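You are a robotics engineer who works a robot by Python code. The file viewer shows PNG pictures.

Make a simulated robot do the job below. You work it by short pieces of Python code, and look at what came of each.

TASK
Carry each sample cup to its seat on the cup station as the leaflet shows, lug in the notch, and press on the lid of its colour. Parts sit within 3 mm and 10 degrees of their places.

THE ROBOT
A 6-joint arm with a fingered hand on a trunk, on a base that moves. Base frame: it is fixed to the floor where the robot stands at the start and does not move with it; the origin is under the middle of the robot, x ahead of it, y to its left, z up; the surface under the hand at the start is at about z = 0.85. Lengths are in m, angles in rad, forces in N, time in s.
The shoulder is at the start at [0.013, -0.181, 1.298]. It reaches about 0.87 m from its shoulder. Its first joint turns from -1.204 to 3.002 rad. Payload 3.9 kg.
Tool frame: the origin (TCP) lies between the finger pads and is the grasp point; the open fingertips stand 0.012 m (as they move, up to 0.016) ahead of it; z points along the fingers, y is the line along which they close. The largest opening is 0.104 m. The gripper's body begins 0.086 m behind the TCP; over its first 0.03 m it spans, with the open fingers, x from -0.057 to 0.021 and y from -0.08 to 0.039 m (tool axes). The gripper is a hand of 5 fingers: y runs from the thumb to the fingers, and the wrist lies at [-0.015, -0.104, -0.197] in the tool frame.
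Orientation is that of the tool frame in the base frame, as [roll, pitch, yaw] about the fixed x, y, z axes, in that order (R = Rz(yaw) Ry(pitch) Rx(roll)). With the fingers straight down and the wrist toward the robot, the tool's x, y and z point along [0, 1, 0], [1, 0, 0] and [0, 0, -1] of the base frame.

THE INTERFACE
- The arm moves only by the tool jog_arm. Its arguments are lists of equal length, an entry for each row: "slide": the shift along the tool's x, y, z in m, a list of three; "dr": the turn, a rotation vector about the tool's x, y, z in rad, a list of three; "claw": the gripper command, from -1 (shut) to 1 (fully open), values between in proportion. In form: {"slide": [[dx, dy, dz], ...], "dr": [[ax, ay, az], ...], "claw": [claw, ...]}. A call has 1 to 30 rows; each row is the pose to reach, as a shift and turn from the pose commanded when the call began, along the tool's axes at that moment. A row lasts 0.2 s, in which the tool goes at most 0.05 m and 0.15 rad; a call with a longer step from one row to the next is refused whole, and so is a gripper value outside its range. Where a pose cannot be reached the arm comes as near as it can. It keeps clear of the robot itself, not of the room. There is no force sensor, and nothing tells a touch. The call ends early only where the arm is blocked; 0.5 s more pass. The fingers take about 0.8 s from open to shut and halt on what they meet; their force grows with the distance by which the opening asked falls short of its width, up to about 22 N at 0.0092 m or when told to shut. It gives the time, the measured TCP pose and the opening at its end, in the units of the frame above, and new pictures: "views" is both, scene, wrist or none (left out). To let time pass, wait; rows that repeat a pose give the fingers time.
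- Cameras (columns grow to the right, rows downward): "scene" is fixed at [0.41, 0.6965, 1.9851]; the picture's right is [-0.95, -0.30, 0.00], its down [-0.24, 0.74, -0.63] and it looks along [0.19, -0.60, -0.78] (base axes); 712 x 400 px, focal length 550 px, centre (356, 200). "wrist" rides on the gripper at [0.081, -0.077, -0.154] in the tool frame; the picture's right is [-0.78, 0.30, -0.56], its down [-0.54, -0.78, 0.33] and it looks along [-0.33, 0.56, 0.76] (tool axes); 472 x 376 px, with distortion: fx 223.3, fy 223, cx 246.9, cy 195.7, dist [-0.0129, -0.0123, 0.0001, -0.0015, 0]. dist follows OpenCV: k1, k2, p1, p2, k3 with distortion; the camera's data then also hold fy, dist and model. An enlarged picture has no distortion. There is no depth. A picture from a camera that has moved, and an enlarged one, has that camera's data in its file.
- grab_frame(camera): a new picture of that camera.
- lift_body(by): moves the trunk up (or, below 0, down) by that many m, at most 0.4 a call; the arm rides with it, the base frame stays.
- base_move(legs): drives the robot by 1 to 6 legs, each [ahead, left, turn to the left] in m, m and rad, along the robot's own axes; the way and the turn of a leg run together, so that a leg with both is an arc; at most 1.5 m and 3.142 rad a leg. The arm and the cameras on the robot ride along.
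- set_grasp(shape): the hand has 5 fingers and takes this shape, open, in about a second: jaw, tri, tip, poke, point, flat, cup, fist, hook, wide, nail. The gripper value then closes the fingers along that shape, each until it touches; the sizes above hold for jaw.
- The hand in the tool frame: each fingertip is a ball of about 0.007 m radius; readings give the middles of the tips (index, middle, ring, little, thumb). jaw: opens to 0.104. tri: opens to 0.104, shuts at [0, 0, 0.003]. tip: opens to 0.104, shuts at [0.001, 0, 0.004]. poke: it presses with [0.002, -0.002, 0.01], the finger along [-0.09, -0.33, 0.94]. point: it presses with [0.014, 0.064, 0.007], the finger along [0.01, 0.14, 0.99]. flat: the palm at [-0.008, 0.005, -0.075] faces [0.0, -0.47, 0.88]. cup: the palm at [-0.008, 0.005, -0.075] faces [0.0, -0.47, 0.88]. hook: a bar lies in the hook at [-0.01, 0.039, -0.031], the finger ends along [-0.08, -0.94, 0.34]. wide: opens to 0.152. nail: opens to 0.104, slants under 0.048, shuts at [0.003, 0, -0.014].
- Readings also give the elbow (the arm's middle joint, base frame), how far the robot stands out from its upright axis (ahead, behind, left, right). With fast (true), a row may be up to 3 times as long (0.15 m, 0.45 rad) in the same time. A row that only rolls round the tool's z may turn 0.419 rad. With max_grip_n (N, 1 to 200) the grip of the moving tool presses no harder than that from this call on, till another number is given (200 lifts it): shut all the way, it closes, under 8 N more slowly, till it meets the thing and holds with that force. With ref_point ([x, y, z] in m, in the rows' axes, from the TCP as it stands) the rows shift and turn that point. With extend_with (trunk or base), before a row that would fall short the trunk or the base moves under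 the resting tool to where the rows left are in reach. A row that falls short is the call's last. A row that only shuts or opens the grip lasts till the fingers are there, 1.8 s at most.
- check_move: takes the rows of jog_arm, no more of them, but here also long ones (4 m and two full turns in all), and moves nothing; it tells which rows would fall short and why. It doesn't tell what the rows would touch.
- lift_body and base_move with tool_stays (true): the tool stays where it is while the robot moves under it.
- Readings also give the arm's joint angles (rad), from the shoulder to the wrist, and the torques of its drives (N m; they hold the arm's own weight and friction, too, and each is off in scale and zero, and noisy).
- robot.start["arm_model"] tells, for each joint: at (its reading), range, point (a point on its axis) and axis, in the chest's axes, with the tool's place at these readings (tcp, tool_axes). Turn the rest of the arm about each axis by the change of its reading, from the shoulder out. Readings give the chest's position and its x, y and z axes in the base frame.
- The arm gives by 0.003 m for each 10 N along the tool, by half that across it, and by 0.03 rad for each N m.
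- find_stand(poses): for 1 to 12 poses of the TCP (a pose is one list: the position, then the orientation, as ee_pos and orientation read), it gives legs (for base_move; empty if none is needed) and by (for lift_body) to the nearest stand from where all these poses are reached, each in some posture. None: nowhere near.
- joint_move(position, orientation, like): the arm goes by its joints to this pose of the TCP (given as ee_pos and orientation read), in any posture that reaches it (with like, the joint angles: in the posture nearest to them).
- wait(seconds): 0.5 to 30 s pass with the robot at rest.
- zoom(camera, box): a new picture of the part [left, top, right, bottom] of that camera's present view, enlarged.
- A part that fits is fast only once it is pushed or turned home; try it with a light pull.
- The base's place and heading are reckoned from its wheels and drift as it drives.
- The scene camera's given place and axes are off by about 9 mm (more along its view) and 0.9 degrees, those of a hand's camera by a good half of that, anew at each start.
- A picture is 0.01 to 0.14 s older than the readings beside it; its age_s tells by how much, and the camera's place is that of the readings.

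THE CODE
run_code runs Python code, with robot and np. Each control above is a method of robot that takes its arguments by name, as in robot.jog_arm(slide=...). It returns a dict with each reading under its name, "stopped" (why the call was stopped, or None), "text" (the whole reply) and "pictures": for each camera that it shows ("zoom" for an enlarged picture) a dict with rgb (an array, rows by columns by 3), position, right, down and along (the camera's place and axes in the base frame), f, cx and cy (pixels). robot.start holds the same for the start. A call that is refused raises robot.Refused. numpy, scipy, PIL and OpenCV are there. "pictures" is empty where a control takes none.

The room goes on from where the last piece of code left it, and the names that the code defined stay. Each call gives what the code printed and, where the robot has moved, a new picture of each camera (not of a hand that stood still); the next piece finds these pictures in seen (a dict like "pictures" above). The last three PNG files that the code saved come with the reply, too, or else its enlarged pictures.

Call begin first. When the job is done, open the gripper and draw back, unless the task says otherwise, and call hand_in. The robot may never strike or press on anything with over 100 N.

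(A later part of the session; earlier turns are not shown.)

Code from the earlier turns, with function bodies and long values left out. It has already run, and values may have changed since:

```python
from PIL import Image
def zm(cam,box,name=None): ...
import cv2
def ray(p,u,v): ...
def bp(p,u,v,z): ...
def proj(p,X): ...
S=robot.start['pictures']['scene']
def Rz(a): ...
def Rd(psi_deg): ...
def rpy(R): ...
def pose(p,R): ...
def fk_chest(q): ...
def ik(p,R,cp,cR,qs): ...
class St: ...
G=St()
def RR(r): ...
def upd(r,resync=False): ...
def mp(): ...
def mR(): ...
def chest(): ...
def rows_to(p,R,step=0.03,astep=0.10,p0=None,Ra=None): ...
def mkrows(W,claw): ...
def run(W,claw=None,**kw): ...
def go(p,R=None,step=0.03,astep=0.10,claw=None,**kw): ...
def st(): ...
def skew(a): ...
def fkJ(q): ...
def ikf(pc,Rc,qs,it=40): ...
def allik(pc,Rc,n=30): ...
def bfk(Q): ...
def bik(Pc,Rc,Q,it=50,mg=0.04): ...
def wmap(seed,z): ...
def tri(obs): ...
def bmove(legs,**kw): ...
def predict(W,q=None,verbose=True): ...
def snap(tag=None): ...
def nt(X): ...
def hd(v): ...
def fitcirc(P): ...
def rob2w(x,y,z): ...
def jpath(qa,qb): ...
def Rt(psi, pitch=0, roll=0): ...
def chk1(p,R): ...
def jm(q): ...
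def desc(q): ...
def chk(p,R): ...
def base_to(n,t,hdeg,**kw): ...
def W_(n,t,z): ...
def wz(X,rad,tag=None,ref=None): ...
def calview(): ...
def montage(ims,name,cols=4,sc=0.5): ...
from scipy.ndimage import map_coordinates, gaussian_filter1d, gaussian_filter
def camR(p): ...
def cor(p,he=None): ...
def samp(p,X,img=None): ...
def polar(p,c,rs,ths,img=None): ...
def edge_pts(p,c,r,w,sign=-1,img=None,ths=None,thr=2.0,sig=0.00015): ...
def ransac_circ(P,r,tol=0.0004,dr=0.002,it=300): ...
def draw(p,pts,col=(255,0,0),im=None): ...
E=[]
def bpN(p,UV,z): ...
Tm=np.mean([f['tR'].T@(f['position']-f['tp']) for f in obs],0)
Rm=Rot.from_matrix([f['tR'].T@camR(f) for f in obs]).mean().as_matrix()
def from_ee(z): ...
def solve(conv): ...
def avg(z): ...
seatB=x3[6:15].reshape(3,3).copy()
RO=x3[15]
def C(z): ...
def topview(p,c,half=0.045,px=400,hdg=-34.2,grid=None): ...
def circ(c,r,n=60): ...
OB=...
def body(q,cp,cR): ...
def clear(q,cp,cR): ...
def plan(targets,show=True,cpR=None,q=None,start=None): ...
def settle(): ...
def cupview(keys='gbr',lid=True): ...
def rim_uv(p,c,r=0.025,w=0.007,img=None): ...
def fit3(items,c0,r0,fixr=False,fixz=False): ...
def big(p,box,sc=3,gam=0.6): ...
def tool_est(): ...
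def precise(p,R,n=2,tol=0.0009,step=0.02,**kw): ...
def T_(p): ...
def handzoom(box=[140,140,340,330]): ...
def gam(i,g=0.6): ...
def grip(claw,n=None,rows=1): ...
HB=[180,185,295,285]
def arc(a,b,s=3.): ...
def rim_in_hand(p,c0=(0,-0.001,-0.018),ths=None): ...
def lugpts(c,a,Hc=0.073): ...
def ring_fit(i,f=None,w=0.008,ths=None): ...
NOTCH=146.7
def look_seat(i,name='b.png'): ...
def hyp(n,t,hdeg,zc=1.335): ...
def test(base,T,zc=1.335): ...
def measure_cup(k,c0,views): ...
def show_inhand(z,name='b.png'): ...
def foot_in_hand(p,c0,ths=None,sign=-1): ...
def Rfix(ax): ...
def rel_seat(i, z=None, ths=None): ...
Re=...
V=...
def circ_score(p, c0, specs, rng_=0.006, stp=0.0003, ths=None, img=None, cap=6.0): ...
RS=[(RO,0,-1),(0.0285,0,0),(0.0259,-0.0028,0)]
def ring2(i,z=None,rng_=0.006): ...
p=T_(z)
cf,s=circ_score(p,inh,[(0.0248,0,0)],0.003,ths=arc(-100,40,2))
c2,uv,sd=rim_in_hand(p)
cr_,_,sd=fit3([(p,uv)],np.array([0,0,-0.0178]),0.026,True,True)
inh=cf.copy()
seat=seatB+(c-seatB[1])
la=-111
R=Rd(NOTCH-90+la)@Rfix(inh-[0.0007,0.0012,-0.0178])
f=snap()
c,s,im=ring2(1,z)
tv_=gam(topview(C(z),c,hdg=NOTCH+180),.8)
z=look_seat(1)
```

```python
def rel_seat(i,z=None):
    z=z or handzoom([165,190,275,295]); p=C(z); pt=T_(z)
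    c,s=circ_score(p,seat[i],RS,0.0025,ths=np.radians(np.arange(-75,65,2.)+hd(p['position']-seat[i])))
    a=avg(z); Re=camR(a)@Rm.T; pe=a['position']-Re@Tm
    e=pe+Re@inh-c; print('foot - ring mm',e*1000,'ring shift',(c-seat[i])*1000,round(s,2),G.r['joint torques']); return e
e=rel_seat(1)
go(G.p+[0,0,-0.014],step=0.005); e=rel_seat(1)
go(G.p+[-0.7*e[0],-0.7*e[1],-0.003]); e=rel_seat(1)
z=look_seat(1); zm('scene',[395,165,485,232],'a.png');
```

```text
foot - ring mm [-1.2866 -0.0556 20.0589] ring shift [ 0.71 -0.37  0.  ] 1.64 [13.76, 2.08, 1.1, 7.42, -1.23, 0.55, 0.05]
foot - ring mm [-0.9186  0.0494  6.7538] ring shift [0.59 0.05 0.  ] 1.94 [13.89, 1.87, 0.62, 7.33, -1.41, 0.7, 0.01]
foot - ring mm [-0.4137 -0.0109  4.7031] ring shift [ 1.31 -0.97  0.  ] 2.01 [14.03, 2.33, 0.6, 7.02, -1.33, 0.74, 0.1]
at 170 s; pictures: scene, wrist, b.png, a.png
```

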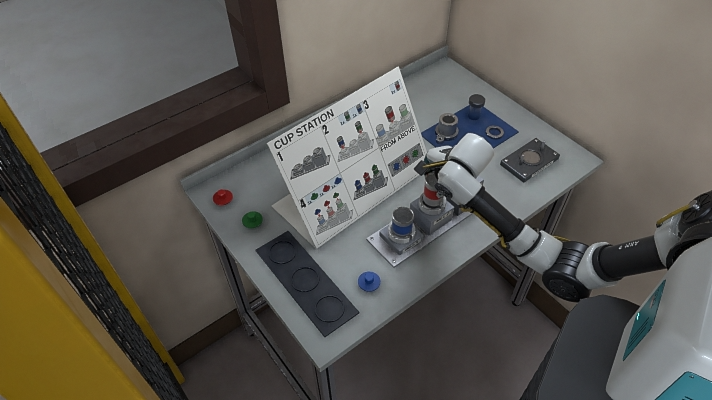

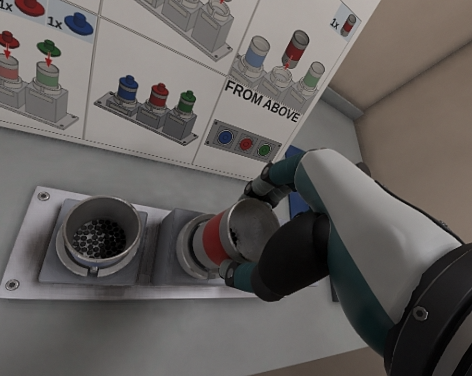

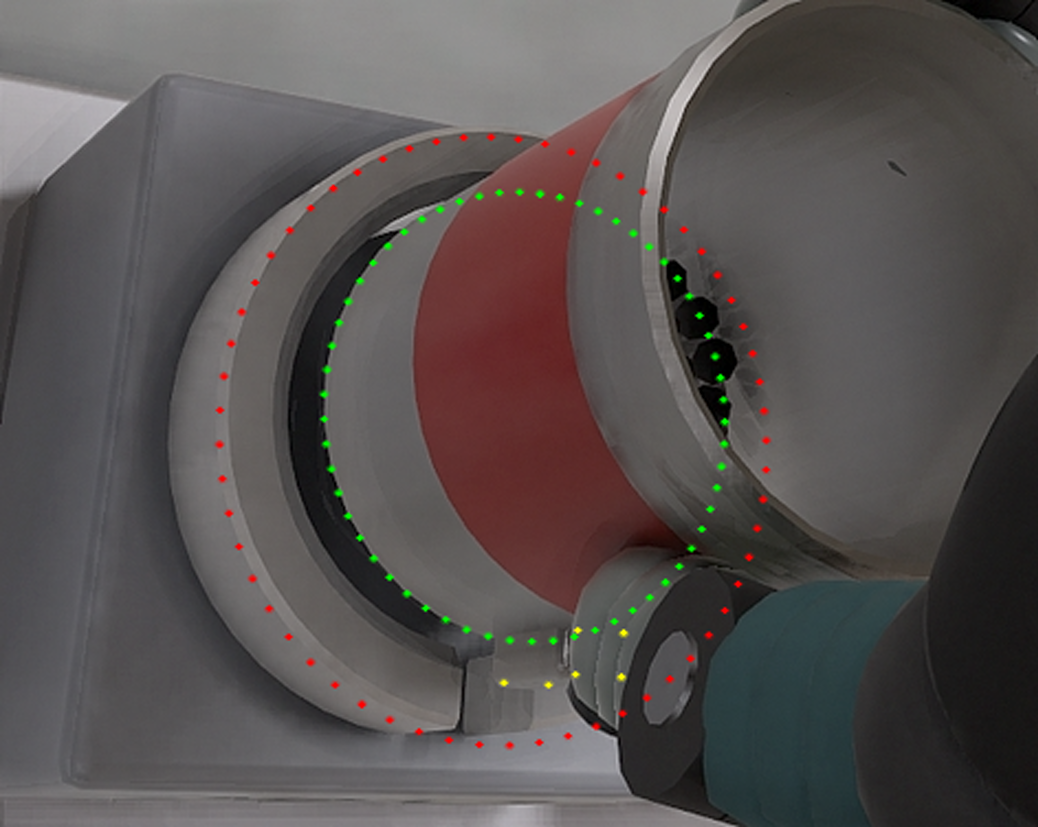

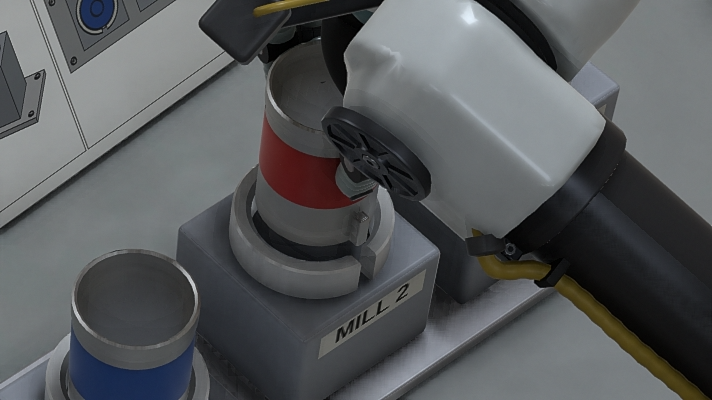

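```python
go(G.p+[0.0003,0,-0.009],Rz(np.radians(0.5))@G.R,step=0.003); e=rel_seat(1)
z=look_seat(1); zm('scene',[395,165,485,232],'a.png');
```

```text
foot - ring mm [-0.4458  0.7139 -4.5836] ring shift [ 1.31 -0.91  0.  ] 1.93 [13.67, 2.29, 0.64, 7.85, -1.28, 0.73, 0.04]
at 172 s; pictures: scene, wrist, b.png, a.png
```

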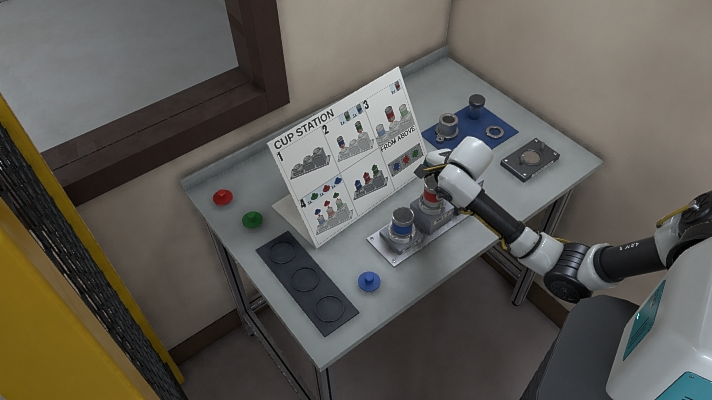

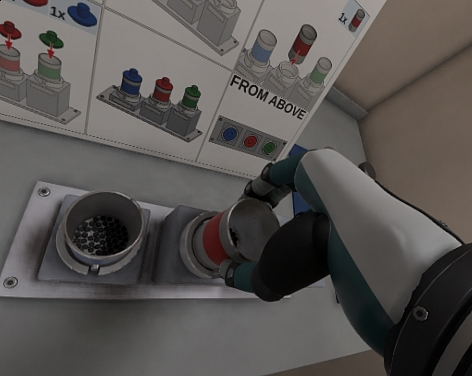

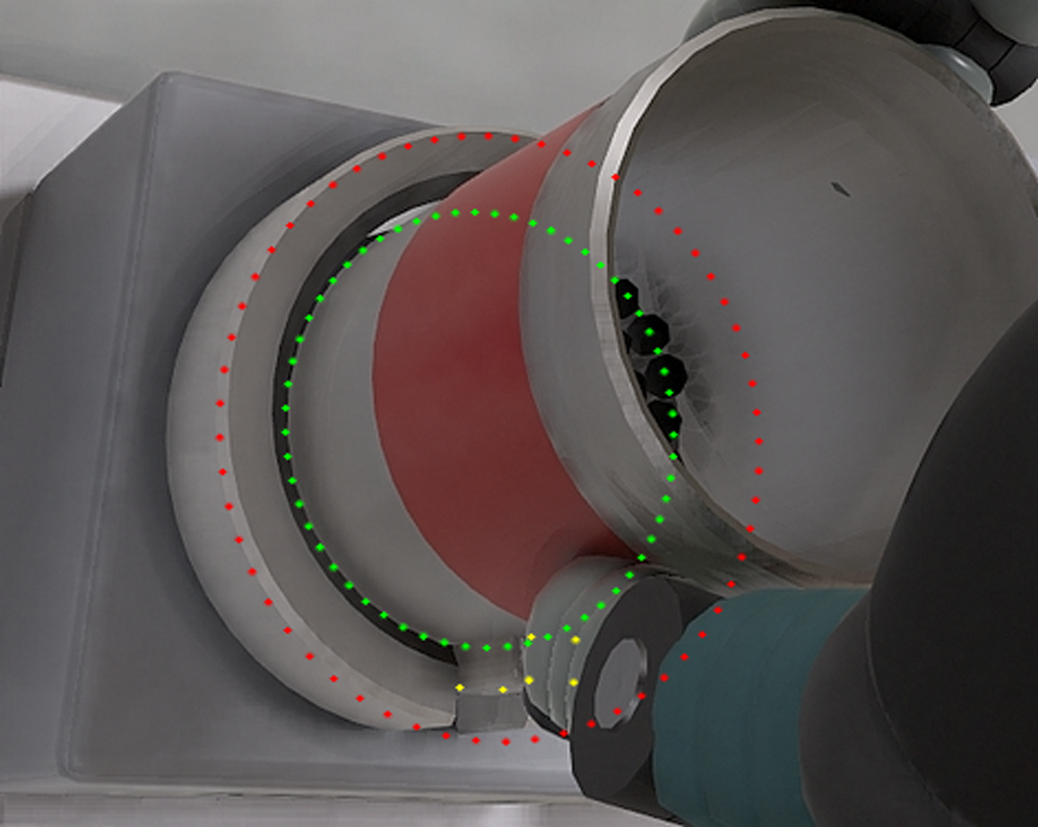

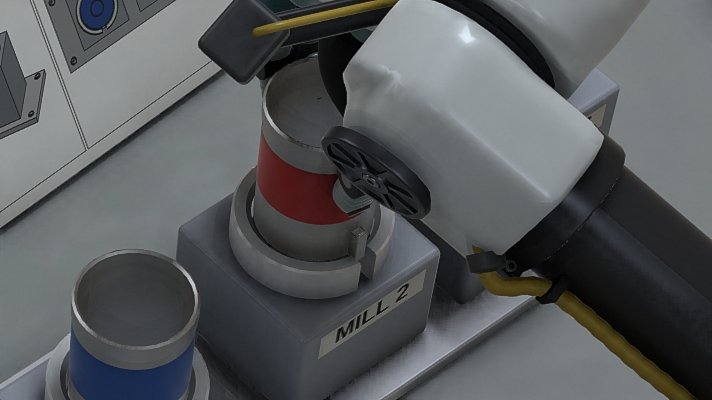

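```python
go(G.p+[0,-0.0005,-0.006],step=0.002); e=rel_seat(1); z1=handzoom(HB)
go(G.p+[0,0,-0.0172-e[2]],step=0.002); e=rel_seat(1); z2=handzoom(HB)
go(G.p+[0,0,-0.0025],step=0.001); e=rel_seat(1); z3=handzoom(HB); print(G.r['fingertips'])
montage([gam(z['rgb']) for z in (z1,z2,z3)],'c.png',3,1); zm('scene',[395,165,485,232],'a.png');
```

```text
foot - ring mm [  0.3511   0.5161 -10.3328] ring shift [ 1.07 -0.85  0.  ] 2.02 [13.67, 2.67, 0.46, 7.3, -1.34, 0.71, 0.12]
foot - ring mm [ -0.1843   0.5646 -17.736 ] ring shift [1.37 0.11 0.  ] 2.07 [14.0, 2.41, 0.68, 7.33, -1.25, 0.6, 0.04]
foot - ring mm [ -0.3587  -0.0307 -19.2324] ring shift [ 1.37 -0.79  0.  ] 2.09 [13.26, 2.4, 0.73, 6.35, -1.09, 0.43, 0.08]
[[0.0086, 0.0277, 0.0045], [-0.0087, 0.028, 0.0047], [-0.0252, -0.0035, -0.0653], [-0.0372, -0.0052, -0.0707], [0.0005, -0.0319, 0.0036]]
at 175 s; pictures: scene, wrist, c.png, a.png
```

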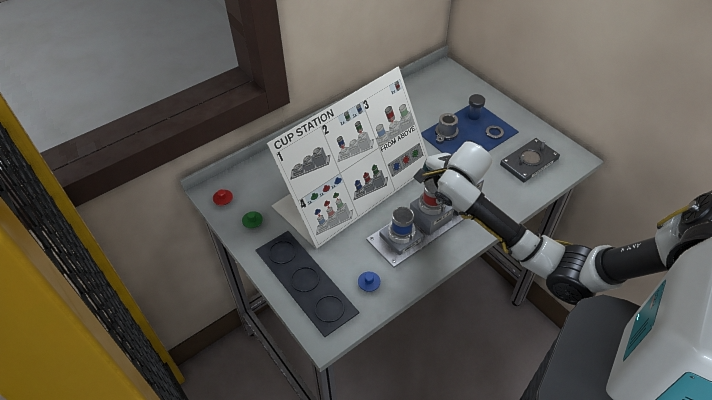

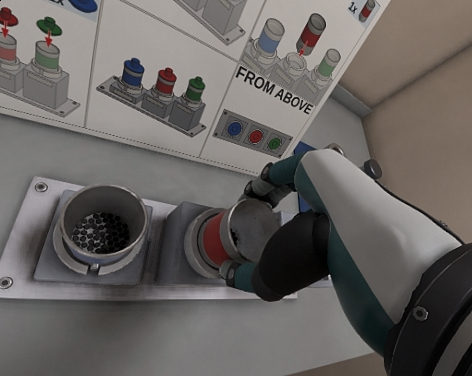

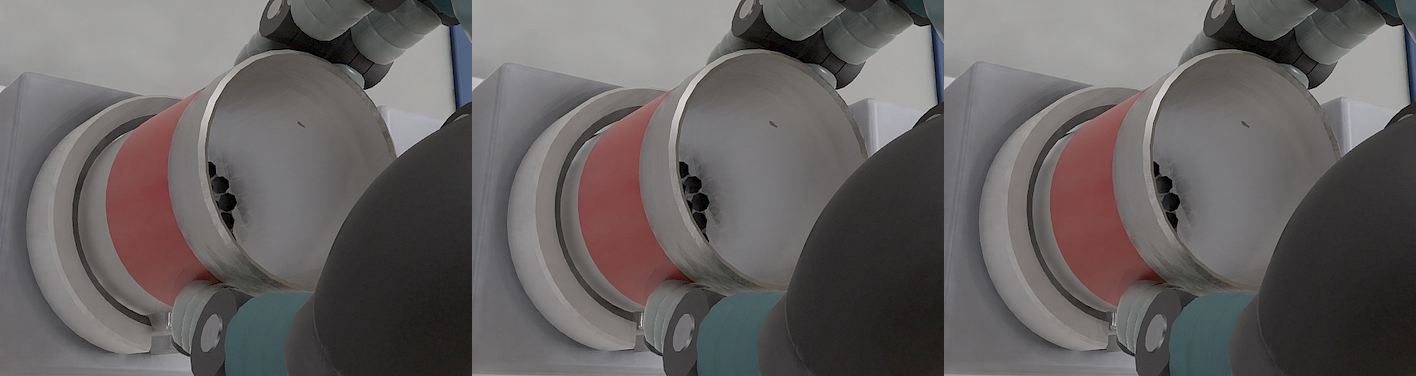

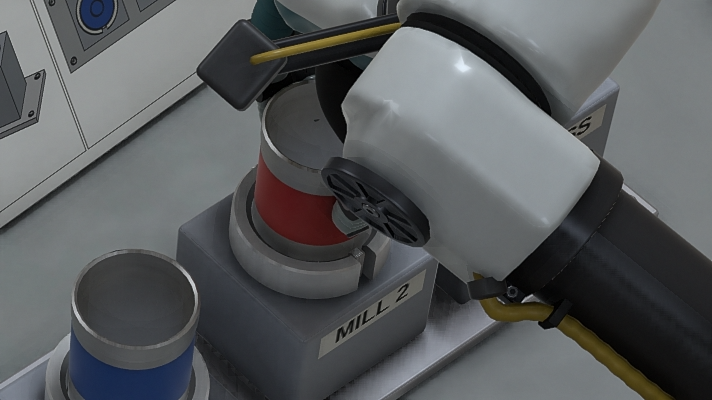

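```python
go(G.p+[0,0,0.001]); grip(0.1); grip(0.35)
go(G.p+[0,0,0.04],step=0.01); go(G.p+[0,0,0.085],step=0.025)
OB['seats'][1]=(0.541,0.138,0.99)
go(W_(0.56,0.10,1.11),Rd(10)); settle()
zm('scene',[375,135,500,255],'a.png'); z=handzoom([90,60,290,330]); Image.fromarray(cv2.resize(gam(z['rgb'],.8),None,fx=2,fy=2)).save('b.png')
```

```text
width 0.0579 [[0.009, 0.0364, 0.0037], [-0.0092, 0.0354, 0.0041], [-0.0252, -0.006, -0.0578], [-0.0375, -0.007, -0.0639], [-0.0001, -0.0368, 0.0034]]
width 0.0699 [[0.0091, 0.0414, 0.0034], [-0.0096, 0.0421, 0.0037], [-0.0248, -0.007, -0.0565], [-0.0357, -0.0084, -0.0614], [-0.0008, -0.043, 0.0031]]
at 184 s; pictures: scene, wrist, a.png, b.png
```

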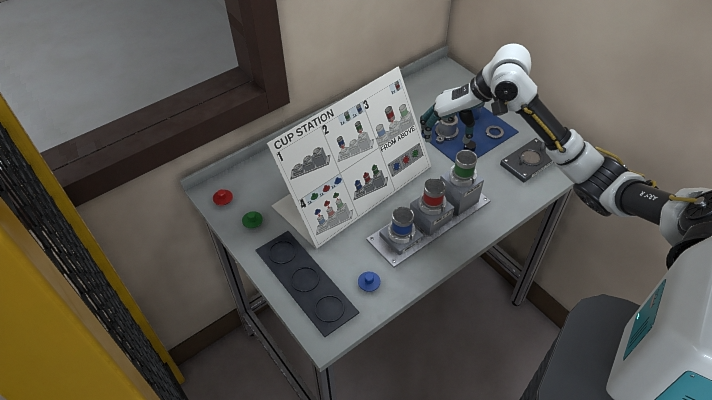

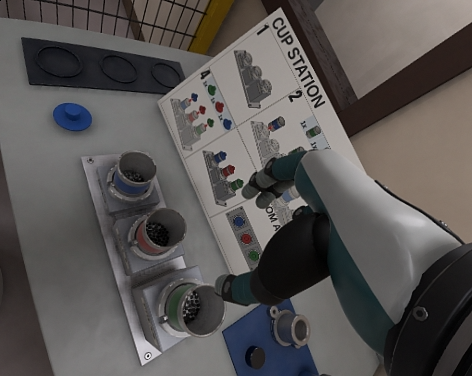

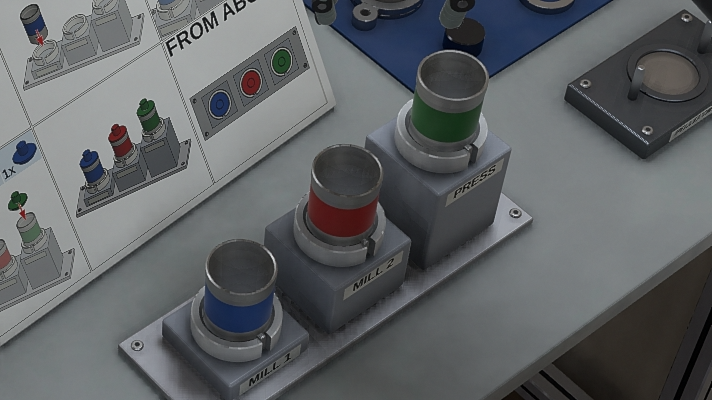

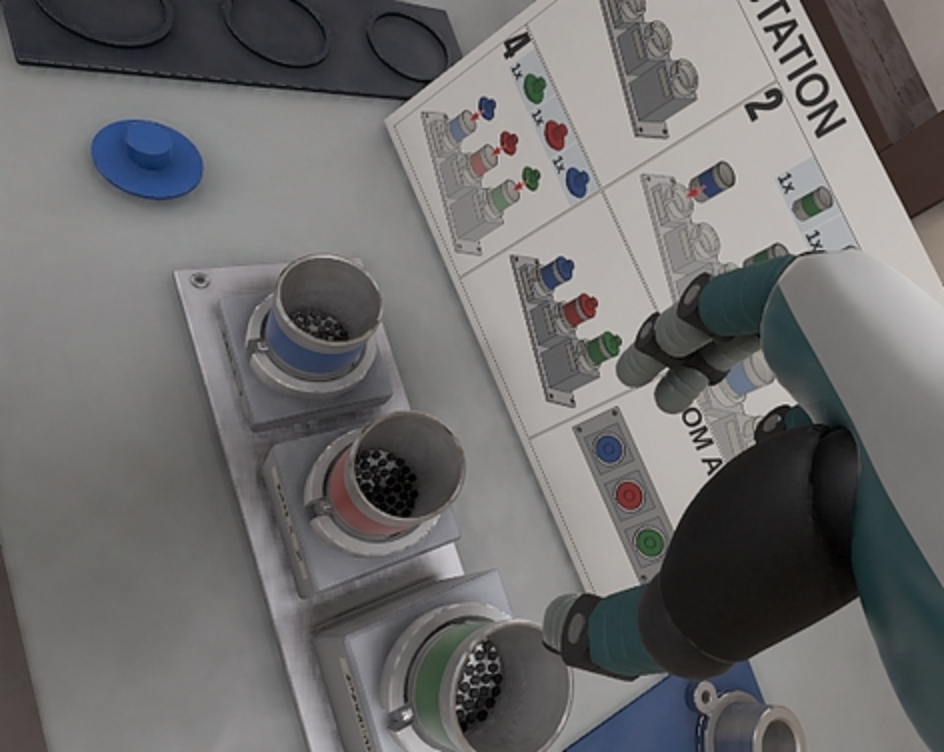

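```python
go(W_(0.55,0.20,1.10),Rd(-10))
bmove([[0,0,0.21]]); print(nt(mp()))
lid0=W_(0.482,0.385,0.86)
V=[(lid0+W_(0.02,0,0.12),Rd(-30)),(lid0+W_(0.05,0.02,0.09),Rd(10)),(lid0+W_(0.09,0.0,0.10),Rt(10,25)),(lid0+W_(0.0,0.0,0.06),Rd(-5))]
lv=[]
if plan(V):
    for T in V:
        print(chk(*T)[:150])
        if not go(*T): break
        f=snap(); lv.append(wz(lid0+[0,0,0.005],0.033,'l',f))
montage([gam(z['rgb'],.8) for z in lv if z],'a.png',2,1.3)
```

```text
t 186.4 p [ 0.6378 -0.035   1.1006] err mm [0. 0. 0.] rot err deg [0. 0. 0.] w 0.0705 q [0.628, 0.194, 0.0, 1.799, 0.22, -1.778, 0.014] chest [0.0563, 0.2487, 1.3347] base [0.0846, 0.2496, -0.001]
[0.5471 0.3295 1.1006]
ikerr 0.0000 jointmargin 0.22 sv 0.083 q [ 0.3  -0.1   0.    1.66 -0.15 -1.31  0.07] [(0.063, 'o0', 'hand'), (0.088, 'o1', 'wrist'), (0.105, 'table', 'knuck')]
every row is in reach
every row is in reach
every row is in reach
every row is in reach
at 194 s; pictures: scene, wrist, a.png
```

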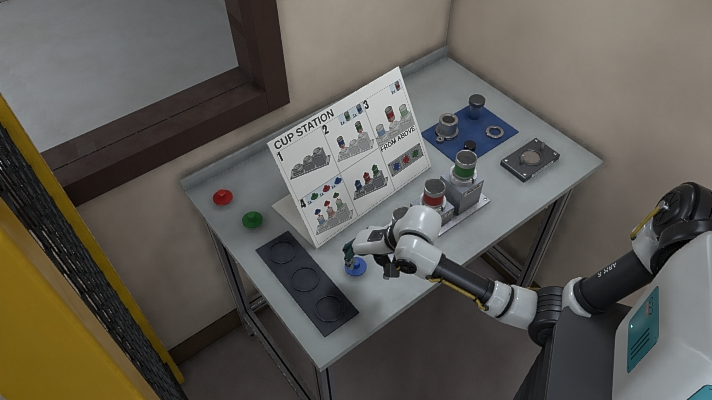

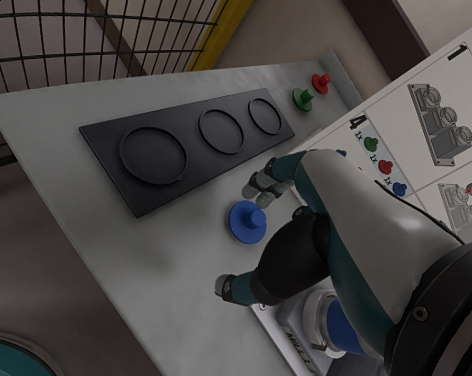

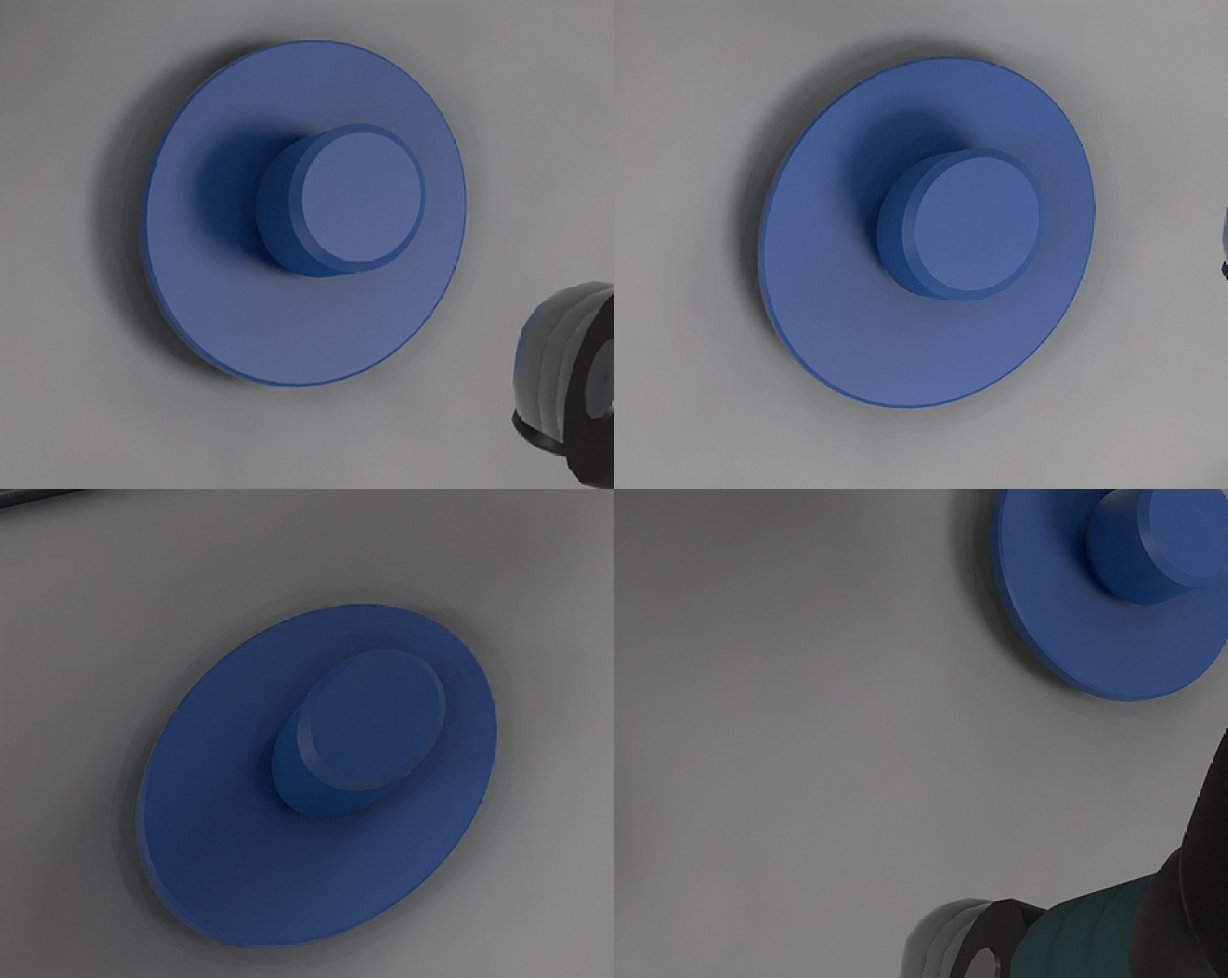

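```python
st(); print(G.r['text'])
for z in lv: print(z['tp'],z['position'],z['base'],z.get('age_s'))
f=snap(); print(f['position'],proj(C(f),lid0+[0,0,0.005]), nt(bp(C(f),248,222,0.86)))
zm('scene',[325,235,425,310],'a.png'); Image.fromarray(f['rgb']).save('b.png')
```

```text
t 193.5 p [0.6165 0.0502 0.9195] err mm [ 1.516  2.689 -0.5  ] rot err deg [-0.065  -0.0859  0.027 ] w 0.0705 q [0.298, -0.117, 0.0, 1.656, -0.169, -1.306, 0.068] chest [0.0573, 0.2501, 1.3336] base [0.0846, 0.2497, -0.001]
time_s: 193.5
ee_pos: [0.6165, 0.0502, 0.9195]
orientation: [3.14, 0.001, 1.484]
width: 0.0705
shape: tri
fingertips: [[0.0091, 0.0414, 0.0034], [-0.0096, 0.0421, 0.0037], [-0.0246, -0.007, -0.0545], [-0.0357, -0.0084, -0.0614], [0.0003, -0.0438, 0.0031]]
joint angles: [0.298, -0.117, 0.0, 1.656, -0.169, -1.306, 0.068]
joint torques: [12.18, -2.1, 0.43, 6.93, -0.96, 0.49, -0.03]
elbow: [0.218, 0.1074, 1.0297]
joints allow a turn about the tool's z of: [0.175, -2.269]
trunk travel left (down, up): [-0.438, 0.019]
robot x, y, heading: [0.0846, 0.2497, -0.001]
stands out: [0.603, 0.31, 0.293, 0.284]
chest position: [0.0573, 0.2501, 1.3336]
chest axes: [[1.0, -0.0042, -0.0023], [0.0042, 1.0, 0.0014], [0.0023, -0.0014, 1.0]]
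[0.6318 0.0388 0.9811] [0.6059 0.146  1.1342] [ 0.0846  0.2497 -0.001 ] 0.021
[0.6678 0.0353 0.9484] [0.5793 0.1023 1.1013] [ 0.0846  0.2497 -0.001 ] 0.018
[ 0.6913 -0.0032  0.9598] [0.5435 0.0533 1.0644] [ 0.0846  0.2496 -0.001 ] 0.016
[0.6165 0.0502 0.9195] [0.5465 0.138  1.0738] [ 0.0846  0.2497 -0.001 ] 0.04
[0.5465 0.138  1.0738] [[216.6444 247.3316]] [0.5374 0.3852 0.86  ]
at 194 s; pictures: a.png, b.png
```

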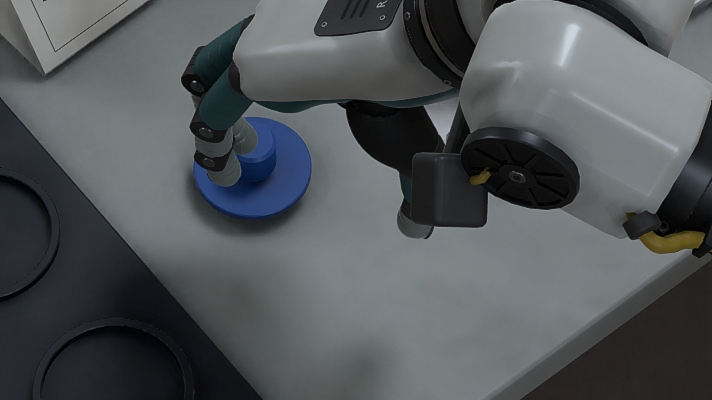

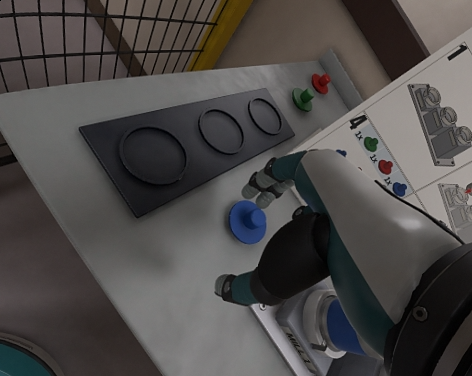

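```python
go(G.p+[0,0,0.06]); upd(robot.wait(seconds=2))
lid1=W_(0.537,0.385,0.86)
f=snap(); z1=wz(lid1+[0,0,0.005],0.033,'l',f); upd(robot.wait(seconds=1)); f=snap(); z2=wz(lid1+[0,0,0.005],0.033,'l',f)
montage([gam(z['rgb'],.8) for z in (z1,z2)],'a.png',2,1)
s=robot.grab_frame(camera='scene')['pictures']['scene']
montage([S['rgb'][40:380,170:620],s['rgb'][40:380,170:620]],'b.png',2,1.5)
```

```text
at 198 s; pictures: scene, wrist, a.png, b.png
```

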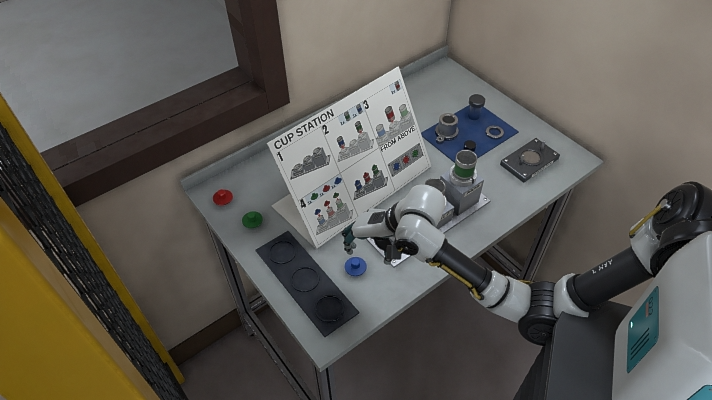

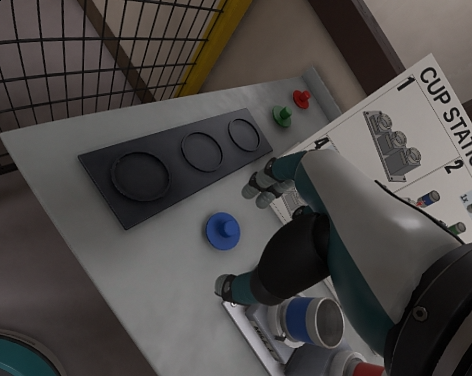

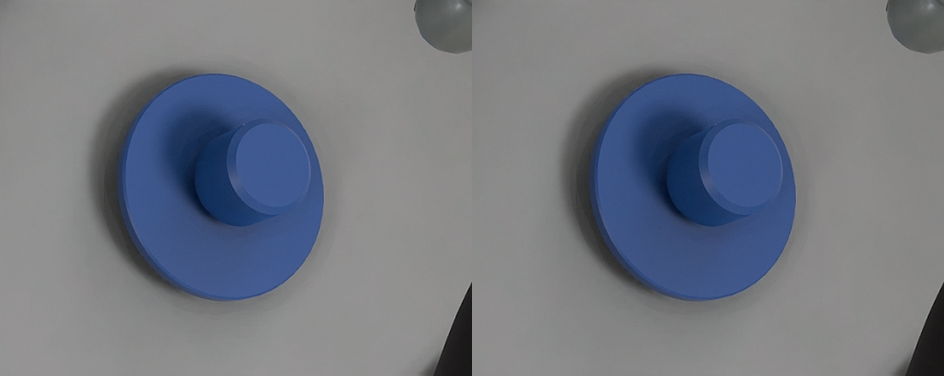

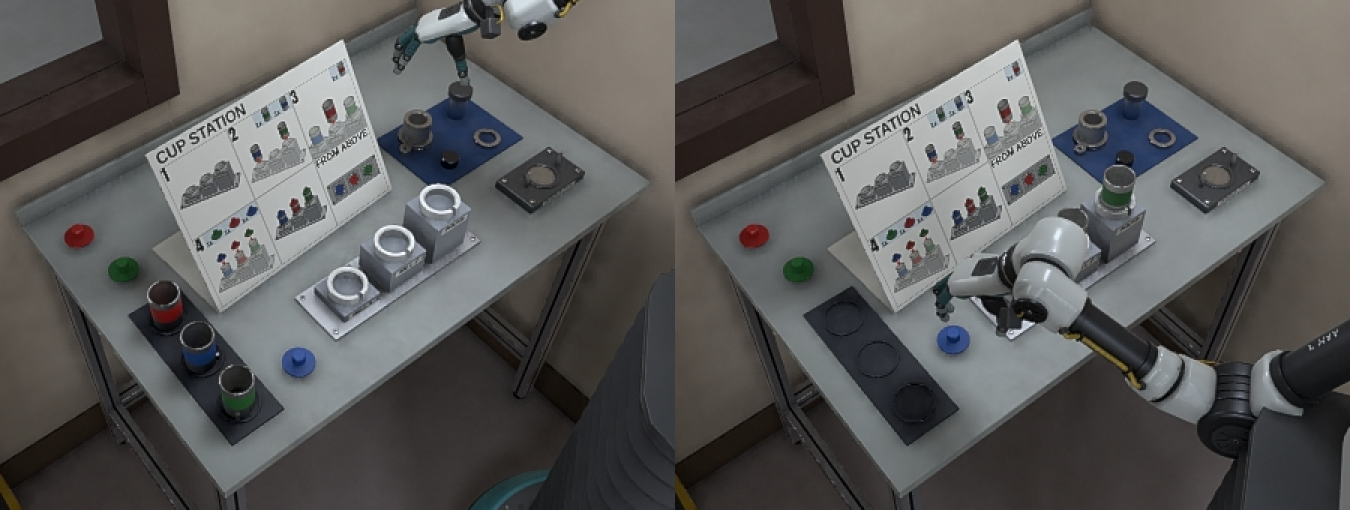

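```python
def chroma(z,k):
    a=z['rgb'].astype(float); return a[...,k]-(a.sum(2)-a[...,k])/2
it=[];ims=[]
for z in lv[:3]:
    p=C(z); img=chroma(z,2); P=edge_pts(p,lid0,0.027,0.006,-1,img); o=ransac_circ(P,0.027,0.0004); it.append((p,proj(p,P[o[3]]))); print(nt(np.r_[o[0],0]),o[1],o[3].sum())
cl,rl,sd=fit3(it,lid0,0.027); print('disc',nt(cl),rl,sd)
it2=[]
for z,pts in zip(lv[:3],[[(302,197),(360,132),(420,195),(360,262),(318,153),(402,240)],[(915-614,230),(980-614,157),(1039-614,215),(972-614,290),(935-614,178),(1018-614,266)],[(310,735-489),(385,654-489),(440,700-489),(365,776-489),(335,678-489),(415,752-489)]]):
    it2.append((C(z),np.array(pts)/1.3))
ck,rk,sd=fit3(it2,cl+[0,0,0.018],0.01); print('knob top',nt(ck),rk,sd)
for z in lv[:3]:
    p=C(z); im=draw(p,circ(cl,rl),im=gam(z['rgb'],.7)); im=draw(p,circ(ck,rk,30),(255,255,0),im); im=draw(p,circ(np.r_[cl[:2],cl[2]+0.001],0.0115,30),(0,255,0),im); ims.append(im)
montage(ims,'a.png',3,1)
```

```text
[0.4861 0.3829 0.    ] 0.027218427193800743 113
[0.4864 0.383  0.    ] 0.027098650041787287 120
[0.4857 0.3824 0.    ] 0.027229610207368898 105
disc [0.4864 0.3827 0.859 ] 0.027263528111205266 0.2574197420489597
knob top [0.4864 0.383  0.8804] 0.009549800469704028 0.21087821040948682
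at 198 s; pictures: a.png
```

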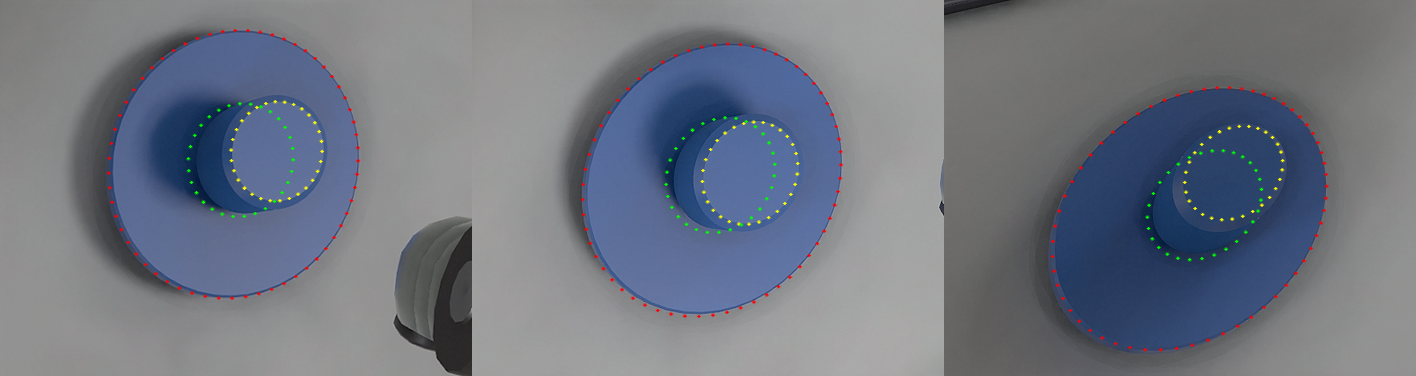

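```python
LR=0.02726; LZ=0.859; KZ=0.8804; KR=0.0095
def lid_loc(c0,k,z=None,w=0.008):
    if z is None:
        f=snap(); z=wz(np.r_[c0[:2],0.866],0.036,'l',f)
    p=C(z); img=chroma(z,k); c=np.r_[c0[:2],LZ]
    c,s=circ_score(p,c,[(LR,0,-1)],w,0.0004,img=img,cap=10.)
    return c,s,draw(p,circ(np.r_[c[:2],KZ],KR,24),(255,255,0),draw(p,circ(c,LR),im=gam(z['rgb'],.7)))
c1,s,im1=lid_loc(lid1,2,z2); print(nt(c1),s)
R=Rd(-20); G.off=np.zeros(3)
if plan([(np.r_[c1[:2],0.93],R),(np.r_[c1[:2],0.876],R)]):
    precise(np.r_[c1[:2],0.915],R,claw=-0.1,n=1)
    c2,s,im2=lid_loc(c1,2); print(nt(c2),s,G.r['width'],G.r['fingertips'])
    montage([im1,im2],'a.png',2,1.3)
```

```text
[0.5397 0.3841 0.859 ] 0.9254975007249819
ikerr 0.0000 jointmargin 0.31 sv 0.096 q [ 0.42 -0.06  0.    1.3  -0.29 -1.11  0.4 ] [(0.05, 'o0', 'hand'), (0.061, 'table', 'knuck'), (0.083, 'leaflet', 'knuck')]
err mm [-1.2895  2.2312 -0.7084] deg [0.1469 0.2579 0.2983] off [-1.6903  0.0507  0.8736]
[0.5398 0.3842 0.859 ] 0.7861564500361072 0.0459 [[0.009, 0.0296, 0.0037], [-0.0088, 0.0308, 0.0039], [-0.0246, -0.007, -0.0545], [-0.0365, -0.0081, -0.0606], [-0.0005, -0.031, 0.0031]]
at 200 s; pictures: scene, wrist, a.png
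```

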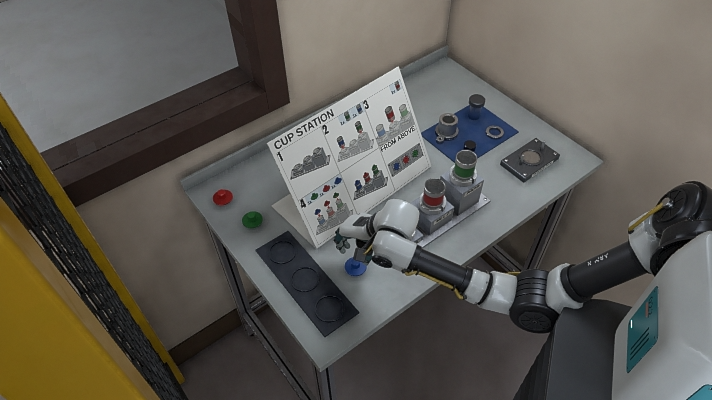

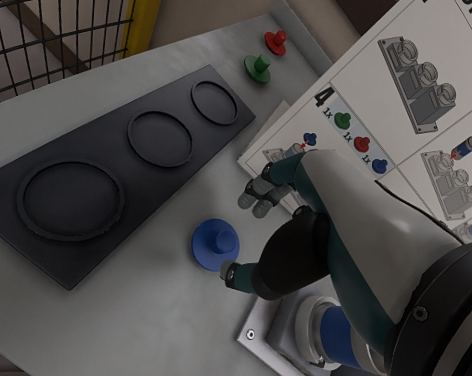

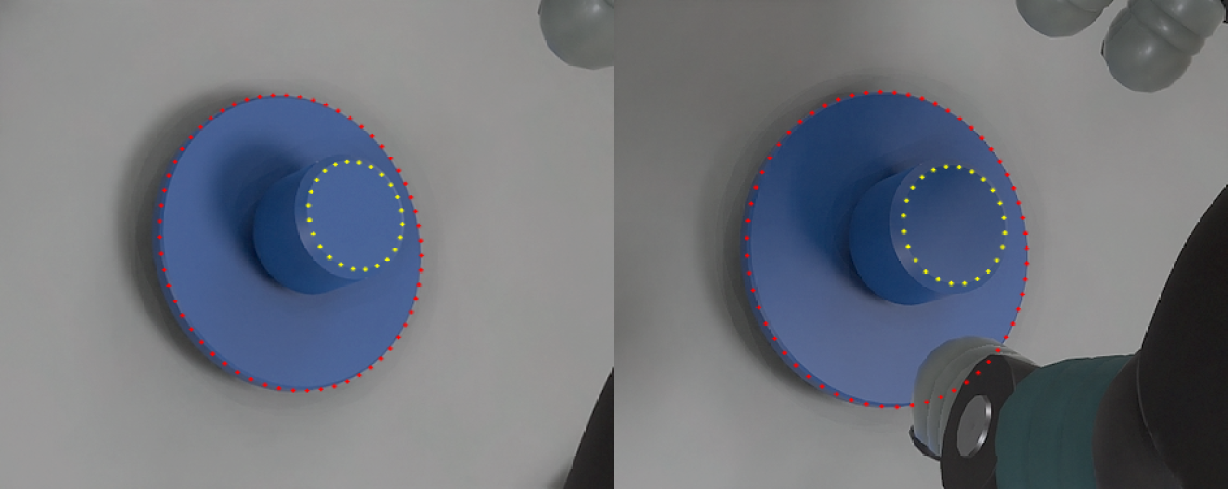

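```python
cl=(c1+c2)/2
def lid_in_hand(z,k,c0,w=0.004):
    p=T_(z); c,s=circ_score(p,c0,[(LR,0,-1)],w,0.0004,img=chroma(z,k),cap=10.)
    im=draw(p,circ(c-[0,0,KZ-LZ],KR,24),(255,255,0),draw(p,circ(c,LR),im=gam(z['rgb'],.7)))
    return c,s,im
LB=[185,180,280,270]
precise(np.r_[cl[:2],0.895],R,n=3,claw=-0.2)
precise(np.r_[cl[:2],0.8765],R,n=2,step=0.006)
pe,Re,_=tool_est(); ex=Re.T@(cl-pe); c,s,im1=lid_in_hand(handzoom(LB),2,ex); print('expected',ex,'seen',c,s)
if np.hypot(c[0],c[1])<0.002:
    grip(-0.45); grip(-1,12); settle()
    c,s,im2=lid_in_hand(handzoom(LB),2,c); print('closed',c,s,G.r['fingertips'])
    montage([im1,im2],'a.png',2,1.4)
zm('scene',[325,235,405,295],'b.png');
```

```text
err mm [0.8395 0.0292 0.0554] deg [0.1205 0.2485 0.3194] off [-0.1863 -1.7049  1.1574]
err mm [ 0.2232 -0.6631 -0.2079] deg [0.0923 0.4152 0.2708] off [-0.1863 -1.7049  1.1574]
expected [ 0.0006 -0.0003  0.0173] seen [-0.0007  0.0003  0.0173] 0.5499655185751686
width 0.0258 [[0.0094, 0.0213, 0.0041], [-0.0093, 0.0208, 0.0038], [-0.0246, -0.007, -0.0545], [-0.0366, -0.0087, -0.0625], [0.0001, -0.0217, 0.0036]]
width 0.0158 [[0.0077, 0.0138, 0.0046], [-0.0098, 0.0127, 0.0036], [-0.0253, -0.0067, -0.0606], [-0.0358, -0.0069, -0.0667], [-0.0002, -0.0143, 0.0023]]
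closed [0.0006 0.0018 0.0173] 0.49060853763819373 [[0.0085, 0.0141, 0.0021], [-0.0098, 0.0127, 0.0036], [-0.0257, -0.0062, -0.0652], [-0.0369, -0.0058, -0.0696], [0.0001, -0.0156, 0.0027]]
at 206 s; pictures: scene, wrist, a.png, b.png
```

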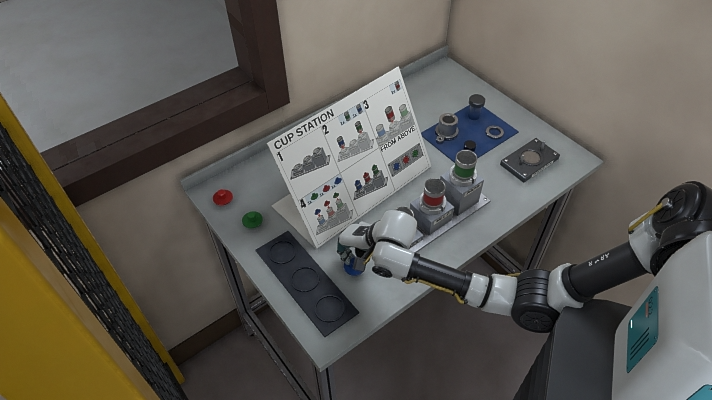

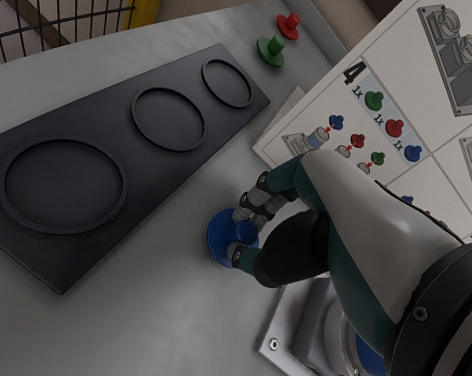

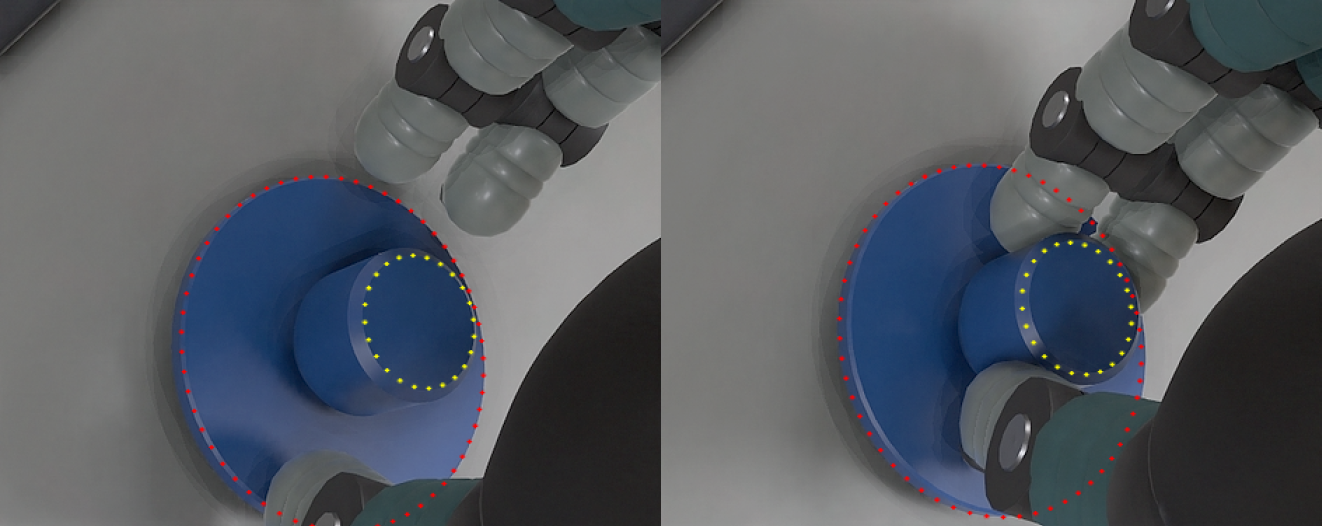

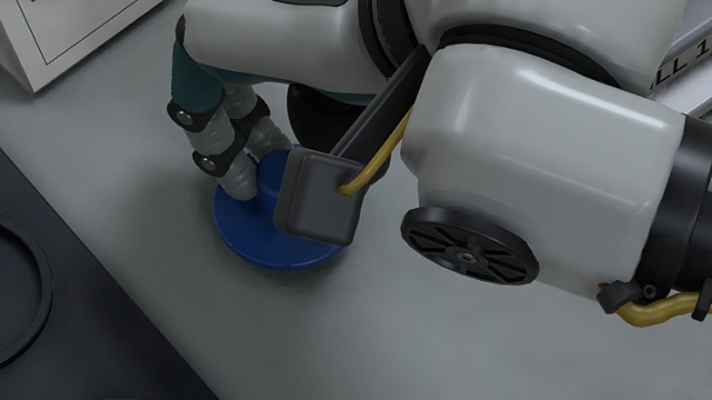

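```python
zr=handzoom(LB)
go(G.p+[0,0,0.012],step=0.004); go(G.p+[0,0,0.12],step=0.025); settle()
z=handzoom(LB); montage([gam(zr['rgb'],.7),gam(z['rgb'],.7)],'a.png',2,1.5); print(G.r['fingertips'])
zm('scene',[315,200,405,267],'b.png');
```

```text
[[0.0085, 0.0141, 0.0021], [-0.0098, 0.0127, 0.0036], [-0.0251, -0.0042, -0.0662], [-0.0368, -0.0055, -0.0697], [-0.0002, -0.0144, 0.0033]]
at 209 s; pictures: scene, wrist, a.png, b.png
```

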